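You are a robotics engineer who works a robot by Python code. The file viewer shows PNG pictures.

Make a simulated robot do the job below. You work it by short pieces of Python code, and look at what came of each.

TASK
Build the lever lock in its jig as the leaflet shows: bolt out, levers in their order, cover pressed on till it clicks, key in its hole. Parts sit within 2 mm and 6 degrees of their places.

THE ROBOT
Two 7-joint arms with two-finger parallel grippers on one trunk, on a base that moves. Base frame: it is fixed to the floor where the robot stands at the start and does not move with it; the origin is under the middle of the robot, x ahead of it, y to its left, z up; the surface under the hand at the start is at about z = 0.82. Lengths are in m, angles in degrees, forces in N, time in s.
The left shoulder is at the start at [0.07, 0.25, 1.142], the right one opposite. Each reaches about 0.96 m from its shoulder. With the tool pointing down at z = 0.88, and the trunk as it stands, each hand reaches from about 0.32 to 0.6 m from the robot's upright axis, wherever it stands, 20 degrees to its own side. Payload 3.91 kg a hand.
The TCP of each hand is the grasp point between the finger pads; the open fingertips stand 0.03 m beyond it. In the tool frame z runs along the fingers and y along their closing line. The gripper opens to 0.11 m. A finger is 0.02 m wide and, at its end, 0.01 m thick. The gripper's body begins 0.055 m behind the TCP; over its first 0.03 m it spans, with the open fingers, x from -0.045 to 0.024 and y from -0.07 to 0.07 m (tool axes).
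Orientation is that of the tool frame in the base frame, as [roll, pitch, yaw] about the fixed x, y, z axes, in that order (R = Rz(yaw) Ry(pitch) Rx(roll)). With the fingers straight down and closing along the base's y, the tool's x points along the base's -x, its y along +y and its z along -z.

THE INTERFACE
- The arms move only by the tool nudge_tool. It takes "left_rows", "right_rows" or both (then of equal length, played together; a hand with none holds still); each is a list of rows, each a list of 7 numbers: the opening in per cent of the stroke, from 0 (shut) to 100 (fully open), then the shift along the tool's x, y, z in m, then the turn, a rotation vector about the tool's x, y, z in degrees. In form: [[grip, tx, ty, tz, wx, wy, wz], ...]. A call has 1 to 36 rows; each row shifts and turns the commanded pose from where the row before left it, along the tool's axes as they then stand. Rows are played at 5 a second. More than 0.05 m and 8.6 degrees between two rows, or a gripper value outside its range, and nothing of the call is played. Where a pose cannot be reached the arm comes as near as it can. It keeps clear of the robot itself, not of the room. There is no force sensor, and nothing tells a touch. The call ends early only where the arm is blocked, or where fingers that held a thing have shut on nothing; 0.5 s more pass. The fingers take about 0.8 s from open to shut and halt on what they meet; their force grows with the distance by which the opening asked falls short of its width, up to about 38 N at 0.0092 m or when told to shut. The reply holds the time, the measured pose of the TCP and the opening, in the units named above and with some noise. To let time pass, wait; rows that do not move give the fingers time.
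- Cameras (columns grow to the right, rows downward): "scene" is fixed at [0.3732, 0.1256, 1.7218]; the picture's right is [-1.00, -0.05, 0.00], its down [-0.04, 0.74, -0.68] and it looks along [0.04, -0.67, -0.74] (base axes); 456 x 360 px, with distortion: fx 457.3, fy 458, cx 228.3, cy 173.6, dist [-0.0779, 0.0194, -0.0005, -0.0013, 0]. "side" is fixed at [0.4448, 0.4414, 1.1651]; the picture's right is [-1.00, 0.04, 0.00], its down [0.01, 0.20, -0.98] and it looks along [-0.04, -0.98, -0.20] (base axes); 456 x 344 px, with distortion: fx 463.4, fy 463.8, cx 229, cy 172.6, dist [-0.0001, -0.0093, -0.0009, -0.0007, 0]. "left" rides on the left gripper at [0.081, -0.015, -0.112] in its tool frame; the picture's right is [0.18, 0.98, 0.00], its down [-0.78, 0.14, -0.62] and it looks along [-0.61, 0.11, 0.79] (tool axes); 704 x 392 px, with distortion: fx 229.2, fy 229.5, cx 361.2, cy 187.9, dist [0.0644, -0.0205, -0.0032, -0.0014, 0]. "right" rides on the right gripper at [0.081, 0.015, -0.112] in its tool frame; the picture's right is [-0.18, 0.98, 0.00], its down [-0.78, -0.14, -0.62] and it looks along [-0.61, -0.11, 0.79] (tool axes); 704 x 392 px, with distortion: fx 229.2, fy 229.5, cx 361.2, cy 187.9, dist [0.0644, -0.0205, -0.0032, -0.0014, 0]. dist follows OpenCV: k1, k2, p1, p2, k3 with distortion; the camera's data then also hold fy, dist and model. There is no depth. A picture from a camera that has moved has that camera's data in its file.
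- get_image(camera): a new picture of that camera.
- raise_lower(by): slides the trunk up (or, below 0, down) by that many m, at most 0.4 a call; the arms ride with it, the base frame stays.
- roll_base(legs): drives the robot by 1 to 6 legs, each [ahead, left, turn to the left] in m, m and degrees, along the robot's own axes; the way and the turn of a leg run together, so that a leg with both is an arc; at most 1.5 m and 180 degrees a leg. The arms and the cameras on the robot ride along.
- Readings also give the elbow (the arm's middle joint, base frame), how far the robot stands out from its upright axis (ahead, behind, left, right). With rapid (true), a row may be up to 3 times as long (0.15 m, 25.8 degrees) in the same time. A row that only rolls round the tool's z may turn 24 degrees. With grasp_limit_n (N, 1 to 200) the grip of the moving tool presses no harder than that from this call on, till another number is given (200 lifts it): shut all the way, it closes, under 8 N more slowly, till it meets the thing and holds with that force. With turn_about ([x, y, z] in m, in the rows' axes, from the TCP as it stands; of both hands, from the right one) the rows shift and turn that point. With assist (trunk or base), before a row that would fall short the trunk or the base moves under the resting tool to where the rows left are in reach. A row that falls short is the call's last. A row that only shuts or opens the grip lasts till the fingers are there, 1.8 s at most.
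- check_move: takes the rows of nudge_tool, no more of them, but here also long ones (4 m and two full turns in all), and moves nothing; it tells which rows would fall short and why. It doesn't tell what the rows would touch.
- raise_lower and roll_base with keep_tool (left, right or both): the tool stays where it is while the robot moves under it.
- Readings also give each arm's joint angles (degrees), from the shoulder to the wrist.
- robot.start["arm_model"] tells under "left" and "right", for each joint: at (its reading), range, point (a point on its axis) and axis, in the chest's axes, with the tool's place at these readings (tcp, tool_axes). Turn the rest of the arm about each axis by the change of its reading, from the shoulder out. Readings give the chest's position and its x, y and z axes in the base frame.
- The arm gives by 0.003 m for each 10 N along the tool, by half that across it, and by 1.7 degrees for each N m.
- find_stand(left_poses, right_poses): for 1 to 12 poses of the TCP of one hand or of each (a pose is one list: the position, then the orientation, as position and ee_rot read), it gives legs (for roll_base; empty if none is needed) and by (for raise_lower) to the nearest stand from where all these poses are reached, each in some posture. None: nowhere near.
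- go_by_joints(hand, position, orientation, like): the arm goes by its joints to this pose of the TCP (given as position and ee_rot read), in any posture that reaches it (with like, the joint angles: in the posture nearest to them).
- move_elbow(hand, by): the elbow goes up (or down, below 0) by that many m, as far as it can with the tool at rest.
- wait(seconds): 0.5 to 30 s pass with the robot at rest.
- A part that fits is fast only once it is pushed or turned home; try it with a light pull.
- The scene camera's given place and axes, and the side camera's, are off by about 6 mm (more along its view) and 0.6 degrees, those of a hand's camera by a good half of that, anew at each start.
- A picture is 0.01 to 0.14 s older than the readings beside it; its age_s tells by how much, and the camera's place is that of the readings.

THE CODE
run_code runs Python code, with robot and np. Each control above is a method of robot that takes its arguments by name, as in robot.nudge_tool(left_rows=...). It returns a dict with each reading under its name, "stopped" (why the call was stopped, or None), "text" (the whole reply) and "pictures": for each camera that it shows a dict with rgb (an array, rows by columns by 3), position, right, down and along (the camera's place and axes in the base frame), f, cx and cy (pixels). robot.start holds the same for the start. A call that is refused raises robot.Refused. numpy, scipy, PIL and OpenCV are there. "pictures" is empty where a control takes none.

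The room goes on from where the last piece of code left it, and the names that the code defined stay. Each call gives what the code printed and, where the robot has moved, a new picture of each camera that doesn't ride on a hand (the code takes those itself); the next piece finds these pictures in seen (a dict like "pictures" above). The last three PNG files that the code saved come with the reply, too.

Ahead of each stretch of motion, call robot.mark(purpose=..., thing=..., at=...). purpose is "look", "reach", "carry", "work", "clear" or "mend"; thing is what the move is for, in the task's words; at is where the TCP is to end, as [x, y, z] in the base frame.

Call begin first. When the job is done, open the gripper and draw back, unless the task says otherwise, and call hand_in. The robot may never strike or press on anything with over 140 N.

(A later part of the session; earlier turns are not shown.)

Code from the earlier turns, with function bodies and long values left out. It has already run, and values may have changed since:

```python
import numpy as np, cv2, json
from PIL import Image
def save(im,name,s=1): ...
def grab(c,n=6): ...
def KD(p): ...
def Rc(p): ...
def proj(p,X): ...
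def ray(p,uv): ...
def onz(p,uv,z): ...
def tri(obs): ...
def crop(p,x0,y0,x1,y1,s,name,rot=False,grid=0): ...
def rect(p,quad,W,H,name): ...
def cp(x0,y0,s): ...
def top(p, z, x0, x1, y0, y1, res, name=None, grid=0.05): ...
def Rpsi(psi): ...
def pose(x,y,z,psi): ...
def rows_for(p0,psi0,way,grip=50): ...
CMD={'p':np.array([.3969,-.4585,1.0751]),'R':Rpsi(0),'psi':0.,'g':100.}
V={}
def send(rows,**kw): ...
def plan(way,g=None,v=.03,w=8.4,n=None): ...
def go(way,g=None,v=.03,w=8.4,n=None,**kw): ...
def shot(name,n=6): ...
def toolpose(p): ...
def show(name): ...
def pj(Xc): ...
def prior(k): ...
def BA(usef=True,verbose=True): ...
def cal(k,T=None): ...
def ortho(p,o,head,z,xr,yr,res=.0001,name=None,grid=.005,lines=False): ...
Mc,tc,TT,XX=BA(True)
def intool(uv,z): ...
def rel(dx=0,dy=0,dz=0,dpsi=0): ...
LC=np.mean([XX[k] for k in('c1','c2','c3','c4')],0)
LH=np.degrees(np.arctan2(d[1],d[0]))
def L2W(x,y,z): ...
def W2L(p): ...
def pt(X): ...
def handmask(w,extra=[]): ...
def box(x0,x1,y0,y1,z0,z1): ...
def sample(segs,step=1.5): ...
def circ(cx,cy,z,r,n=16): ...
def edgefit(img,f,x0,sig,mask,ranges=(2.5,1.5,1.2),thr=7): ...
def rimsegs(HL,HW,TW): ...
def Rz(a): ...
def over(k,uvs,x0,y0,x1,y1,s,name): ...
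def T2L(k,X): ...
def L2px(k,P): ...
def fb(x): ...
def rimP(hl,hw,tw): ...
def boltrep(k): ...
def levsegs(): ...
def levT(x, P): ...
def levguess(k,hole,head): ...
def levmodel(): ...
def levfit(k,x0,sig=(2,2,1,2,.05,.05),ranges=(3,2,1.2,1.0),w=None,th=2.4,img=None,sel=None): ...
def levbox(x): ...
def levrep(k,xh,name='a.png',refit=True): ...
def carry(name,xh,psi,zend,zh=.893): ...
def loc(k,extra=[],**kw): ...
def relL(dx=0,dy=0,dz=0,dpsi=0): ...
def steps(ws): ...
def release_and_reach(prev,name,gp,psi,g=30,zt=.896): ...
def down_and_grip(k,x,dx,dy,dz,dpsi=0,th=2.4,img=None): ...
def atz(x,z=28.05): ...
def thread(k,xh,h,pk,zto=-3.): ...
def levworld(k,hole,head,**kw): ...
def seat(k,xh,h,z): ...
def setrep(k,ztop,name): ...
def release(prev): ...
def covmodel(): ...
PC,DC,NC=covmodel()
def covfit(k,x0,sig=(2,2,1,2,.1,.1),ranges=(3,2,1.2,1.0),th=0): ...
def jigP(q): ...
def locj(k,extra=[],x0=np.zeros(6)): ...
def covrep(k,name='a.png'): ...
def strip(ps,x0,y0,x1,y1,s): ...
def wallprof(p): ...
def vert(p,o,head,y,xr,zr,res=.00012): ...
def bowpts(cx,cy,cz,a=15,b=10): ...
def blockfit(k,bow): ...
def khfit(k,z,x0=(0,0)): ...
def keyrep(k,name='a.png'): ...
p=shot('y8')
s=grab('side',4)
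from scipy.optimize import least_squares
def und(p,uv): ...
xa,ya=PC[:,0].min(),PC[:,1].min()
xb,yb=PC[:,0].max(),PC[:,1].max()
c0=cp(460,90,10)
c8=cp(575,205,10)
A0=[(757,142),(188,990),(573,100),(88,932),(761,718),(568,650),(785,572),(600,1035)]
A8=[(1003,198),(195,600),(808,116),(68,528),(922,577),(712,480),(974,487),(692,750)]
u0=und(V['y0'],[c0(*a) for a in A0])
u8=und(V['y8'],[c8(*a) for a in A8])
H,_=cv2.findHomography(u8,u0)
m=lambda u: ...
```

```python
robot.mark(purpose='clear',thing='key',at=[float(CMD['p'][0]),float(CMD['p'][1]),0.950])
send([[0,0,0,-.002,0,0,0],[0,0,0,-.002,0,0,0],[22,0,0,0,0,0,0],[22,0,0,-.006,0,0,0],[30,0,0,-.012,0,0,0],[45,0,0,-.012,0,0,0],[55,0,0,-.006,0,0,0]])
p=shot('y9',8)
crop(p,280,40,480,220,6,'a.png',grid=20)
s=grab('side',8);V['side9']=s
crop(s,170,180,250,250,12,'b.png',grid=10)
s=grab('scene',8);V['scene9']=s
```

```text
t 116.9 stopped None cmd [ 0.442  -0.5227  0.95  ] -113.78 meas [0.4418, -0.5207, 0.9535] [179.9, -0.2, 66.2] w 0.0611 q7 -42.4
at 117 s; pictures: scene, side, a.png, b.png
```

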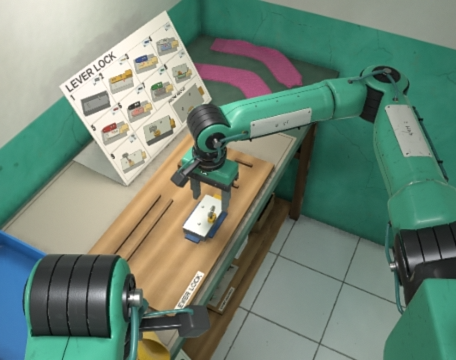

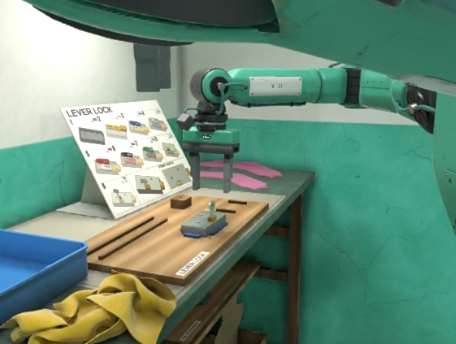

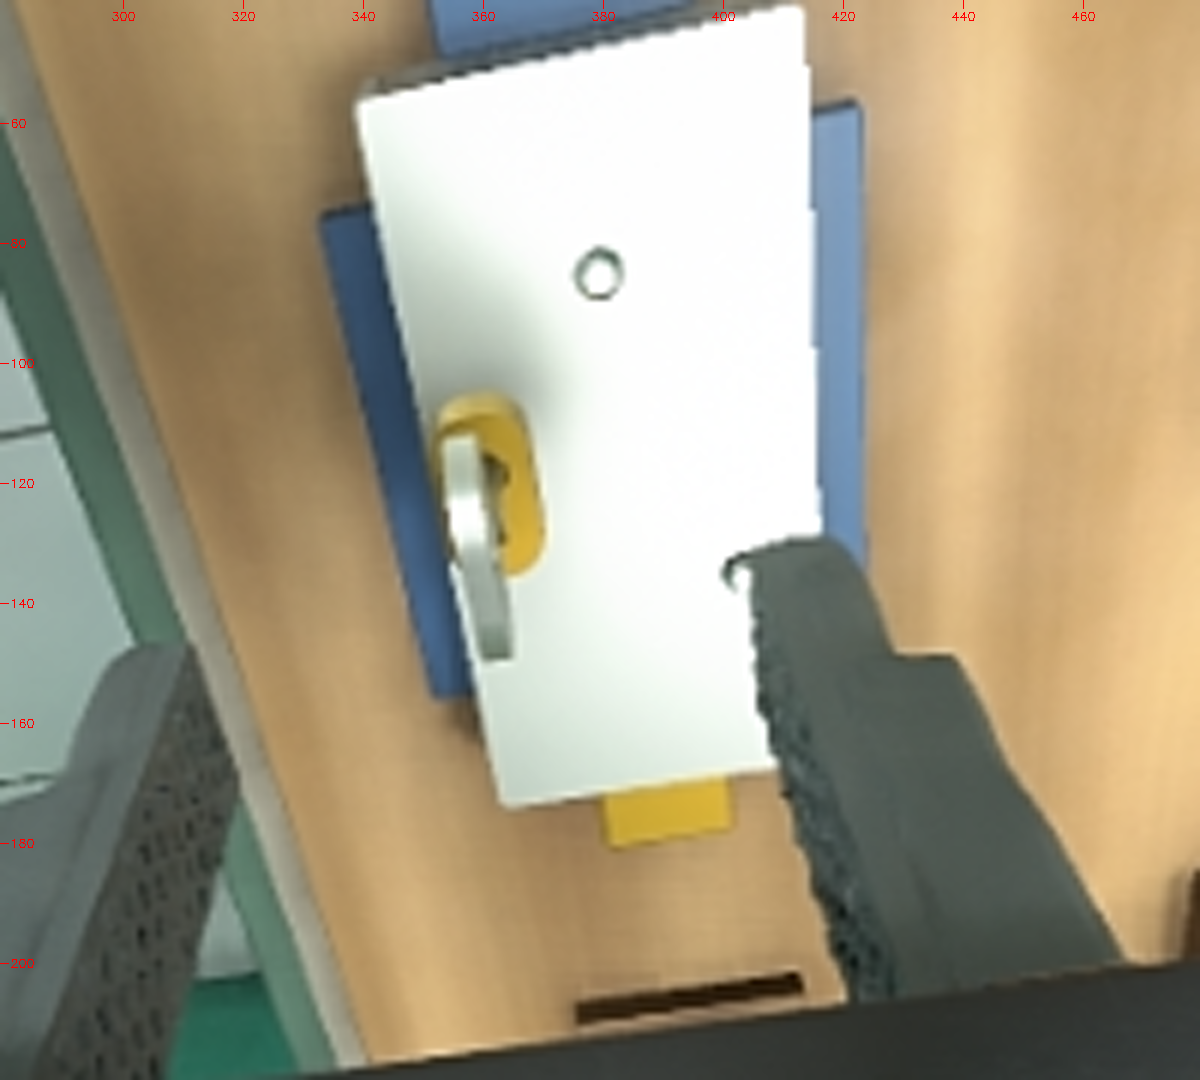

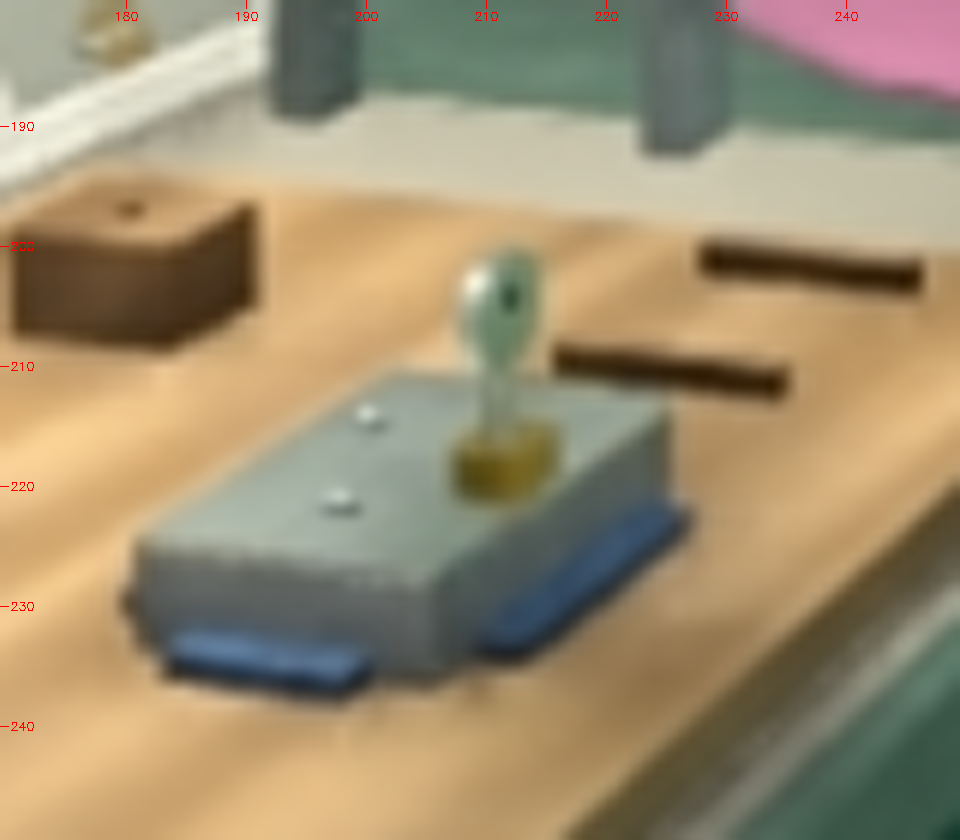

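```python
locj('y9');t,R=TT['y9']
def L2px(X): return pt((LC+np.atleast_2d(X)@Rz(LH).T/1e3-t)@R)
# silhouette ends of the bow: far end and near end in the picture -> rays in lock frame on the plane y=-21.45
c=cp(280,40,6)
def rayL(uv):
    o=W2L(t+R@tc);q=W2L(t+R@intool([uv],0.05)[0]);return o,(q-o)/np.linalg.norm(q-o)
for nm,uv in (('near',c(459,435)),('far',c(497,659))):
    o,d=rayL(uv)
    print(nm,o.round(1),[(o+d*(z-o[2])/d[2]).round(1) for z in (30,33,36,39,42)])
an=np.arange(80)*np.pi/40
def bow(z,y): return np.c_[-8.5+10*np.cos(an)+5*np.sign(np.cos(an)),np.full(80,y),z+10*np.sin(an)]
over('y9',[L2px(np.r_[bow(37,-23.45),bow(37,-19.45)])],340,95,385,160,16,'a.png')
# side camera heights
s=V['side9'];K,D=KD(s)
def sp(X): 
    Y=(LC+np.atleast_2d(X)@Rz(LH).T/1e3-np.array(s['position']))@Rc(s).T
    return cv2.projectPoints(Y,np.zeros(3),np.zeros(3),K,D)[0].reshape(-1,2)
print(sp(np.array([[-55.85,-28.85,2.3],[-55.85,28.85,2.3],[55.85,-28.85,2.3],[55.85,28.85,2.3],[-8.5,-23.45,38],[-8.5,-21.45,11.3]])).round(1))
c=cp(170,180,12);print([c(*a).round(1) for a in [(433,575),(135,542),(672,395),(400,368),(512,295)]])
```

```text
y9 d [-0.85  0.32  0.83 -0.01  0.01  0.29] {'n': 183, 'mad': 0.1, 'sd': array([0.13, 0.13, 0.17, 0.06, 0.06, 0.06])} TCP in lock [ -8.09 -21.58 100.62] yaw-LH 0.08 true-cmd [-1.44  2.3   3.69]
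near [-83.3  -7.  210.6] [array([-21.1, -22.3,  30. ]), array([-22.1, -22.1,  33. ]), array([-23.1, -21.8,  36. ]), array([-24.2, -21.5,  39. ]), array([-25.2, -21.3,  42. ])]
far [-83.3  -7.  210.6] [array([ 11.9, -23.1,  30. ]), array([ 10.3, -22.8,  33. ]), array([  8.7, -22.5,  36. ]), array([  7.2, -22.3,  39. ]), array([  5.6, -22. ,  42. ])]
[[209.2 228.9]
 [184.2 225.6]
 [229.  214.2]
 [205.9 211.5]
 [215.7 206.1]
 [214.9 217.9]]
[array([205.6, 227.5]), array([180.8, 224.7]), array([225.5, 212.5]), array([202.9, 210.2]), array([212.2, 204.1])]
at 117 s; pictures: a.png
```

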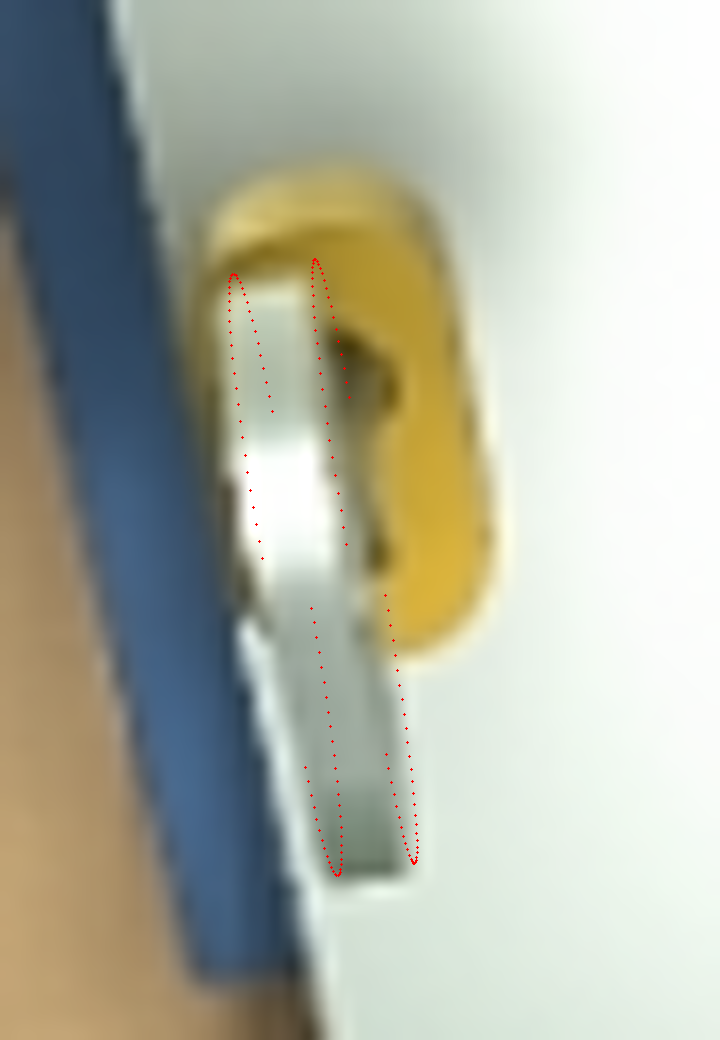

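```python
print(list(TT.keys()))
def rect(k,z,x0=-30,x1=20,y0=-35,y1=5,s=16):
    t,R=TT[k] if k in TT else prior(k)
    xs=np.arange(x0,x1,1/s);ys=np.arange(y1,y0,-1/s);X,Y=np.meshgrid(xs,ys)
    uv=pt((LC+np.c_[X.ravel(),Y.ravel(),np.full(X.size,z)]@Rz(LH).T/1e3-t)@R).reshape(*X.shape,2).astype(np.float32)
    im=cv2.remap(V[k]['rgb'],uv[...,0],uv[...,1],cv2.INTER_CUBIC)
    cv2.circle(im,(int((-8.5-x0)*s),int((y1+21.45)*s)),3,(255,0,0),-1);cv2.putText(im,k,(5,20),0,.7,(255,0,0),2)
    return im
ims=[rect(k,-16.2,s=9) for k in ('v3','v5','v7','v9','b0','blu_set','whi_set','gre_set','c0')]
Image.fromarray(np.vstack([np.hstack(ims[i:i+3]) for i in (0,3,6)])).save('a.png')
```

```text
['v0', 'v1', 'v2', 'v3', 'v4', 'v6', 'v7', 'v8', 'v9', 'b3', 'b4', 'b5', 'b6', 'w3', 'w4', 'w5', 'w6', 'r3', 'r4', 'r5', 'r6', 'red_set', 'k3', 'k4', 'k6', 'bla_set', 'g3', 'g4', 'g5', 'gre_set', 'c2', 'c3', 'c4', 'c5', 'c6', 'c7', 'c8', 'c9', 'cov_set', 'y3', 'y4', 'y5', 'y6', 'y7', 'y9']
at 117 s; pictures: a.png
```

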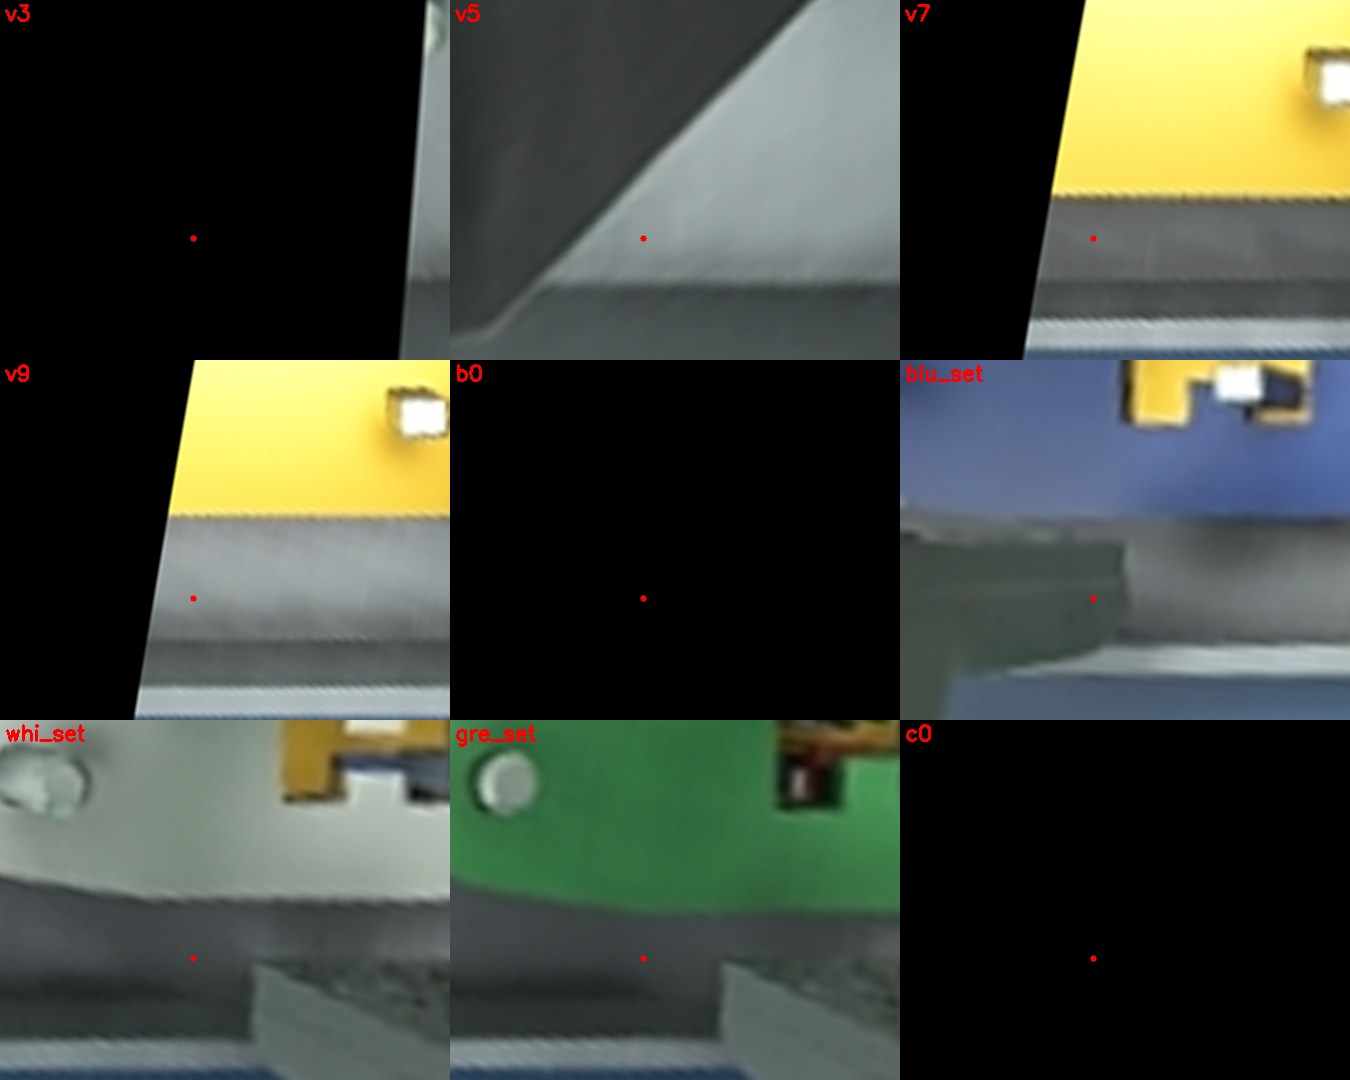

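```python
e=(0.41,-0.47,1.05,CMD['psi'])
robot.mark(purpose='clear',thing='key',at=list(e[:3]))
go([(CMD['p'][0]-.003,CMD['p'][1]+.005,0.98,CMD['psi']),e],g=100.)
p=shot('end',8)
crop(p,0,0,704,392,2,'a.png')
s=grab('scene',8);crop(s,50,10,300,300,4,'b.png')
```

```text
t 118.6 stopped None cmd [ 0.41 -0.47  1.05] -113.78 meas [0.4093, -0.4677, 1.0525] [-179.9, 0.3, 66.2] w 0.1099 q7 -32.5
at 119 s; pictures: scene, side, a.png, b.png
```

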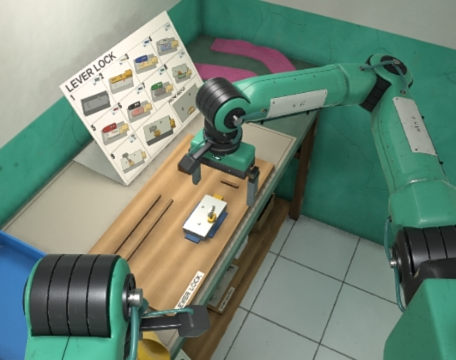

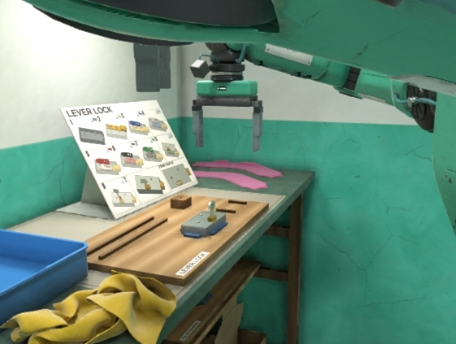

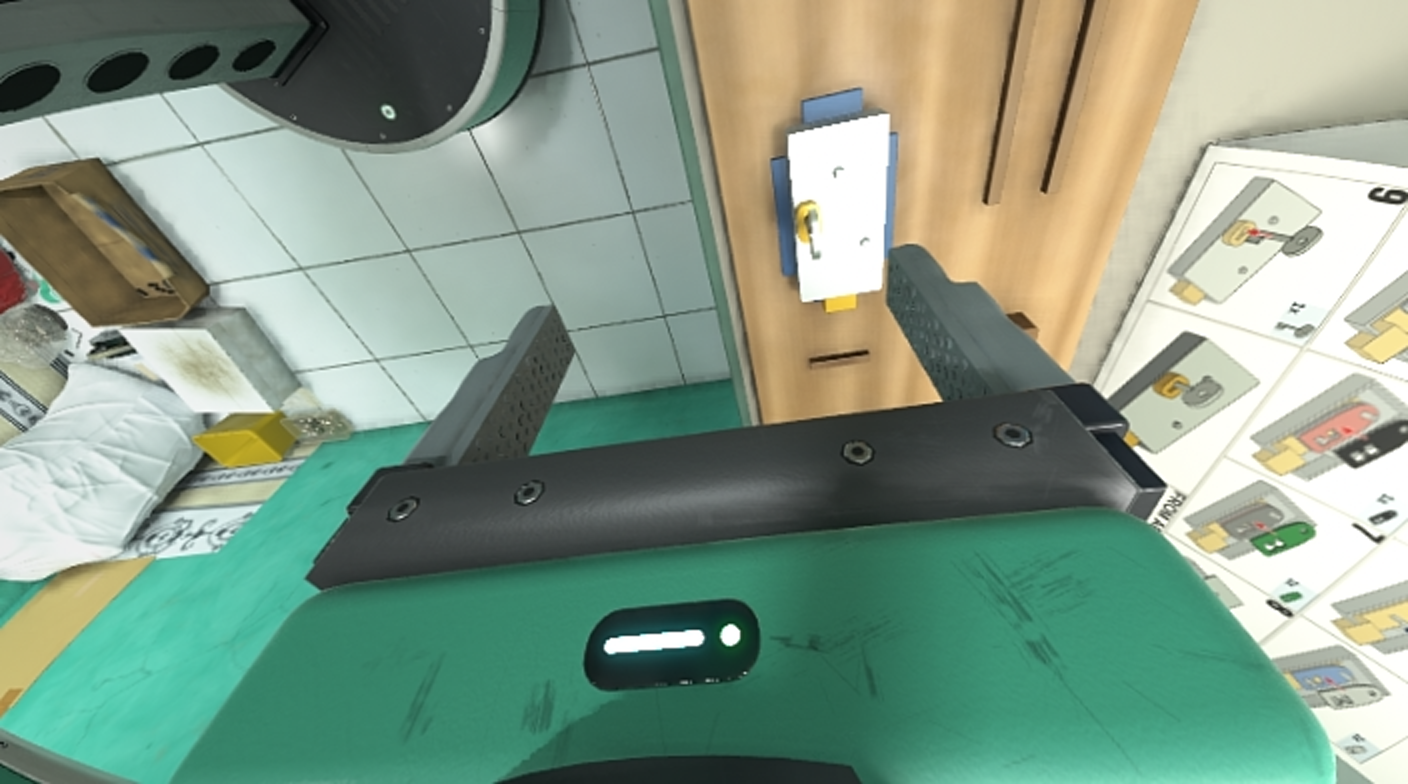

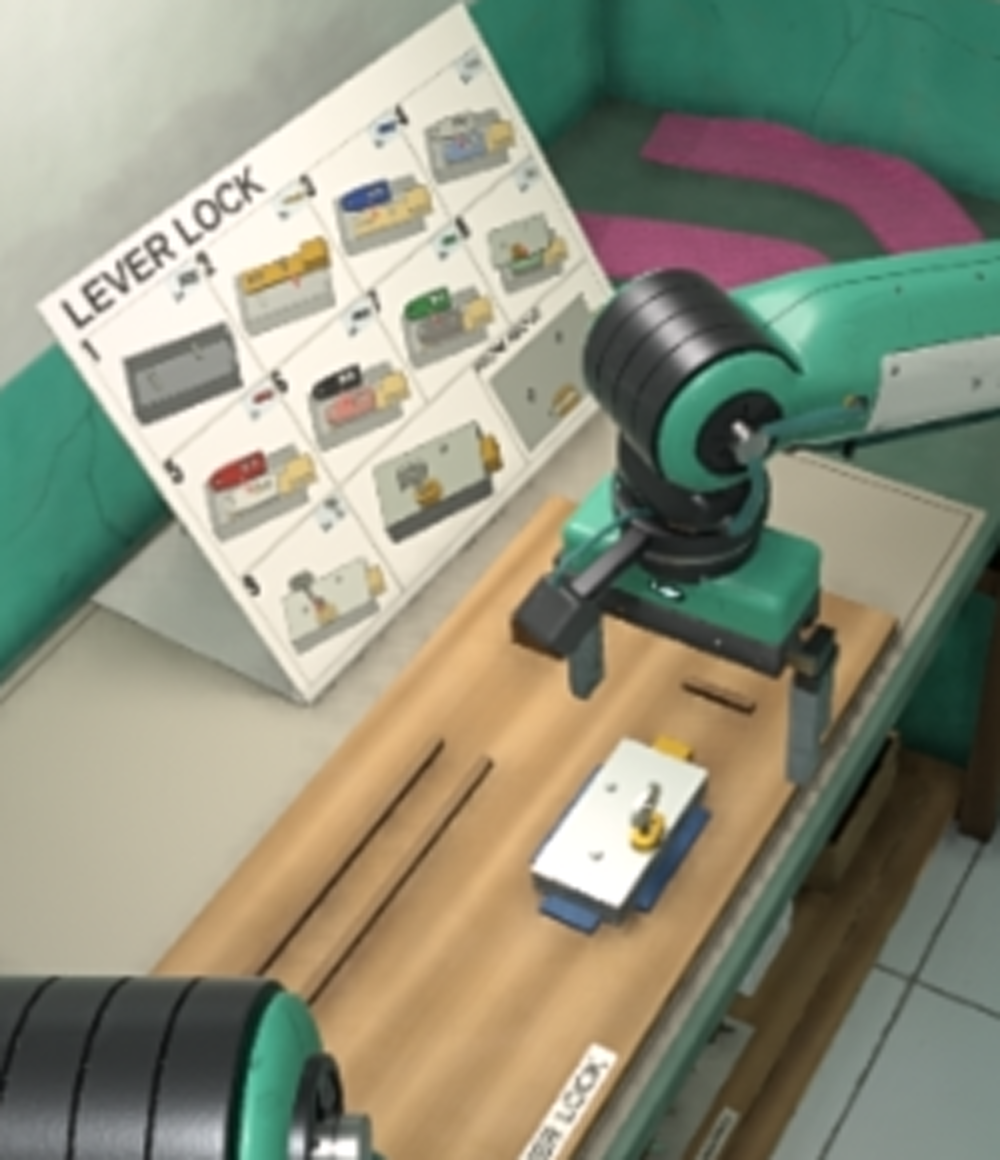

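Request:
hand_in()

```text
Handed in.
```

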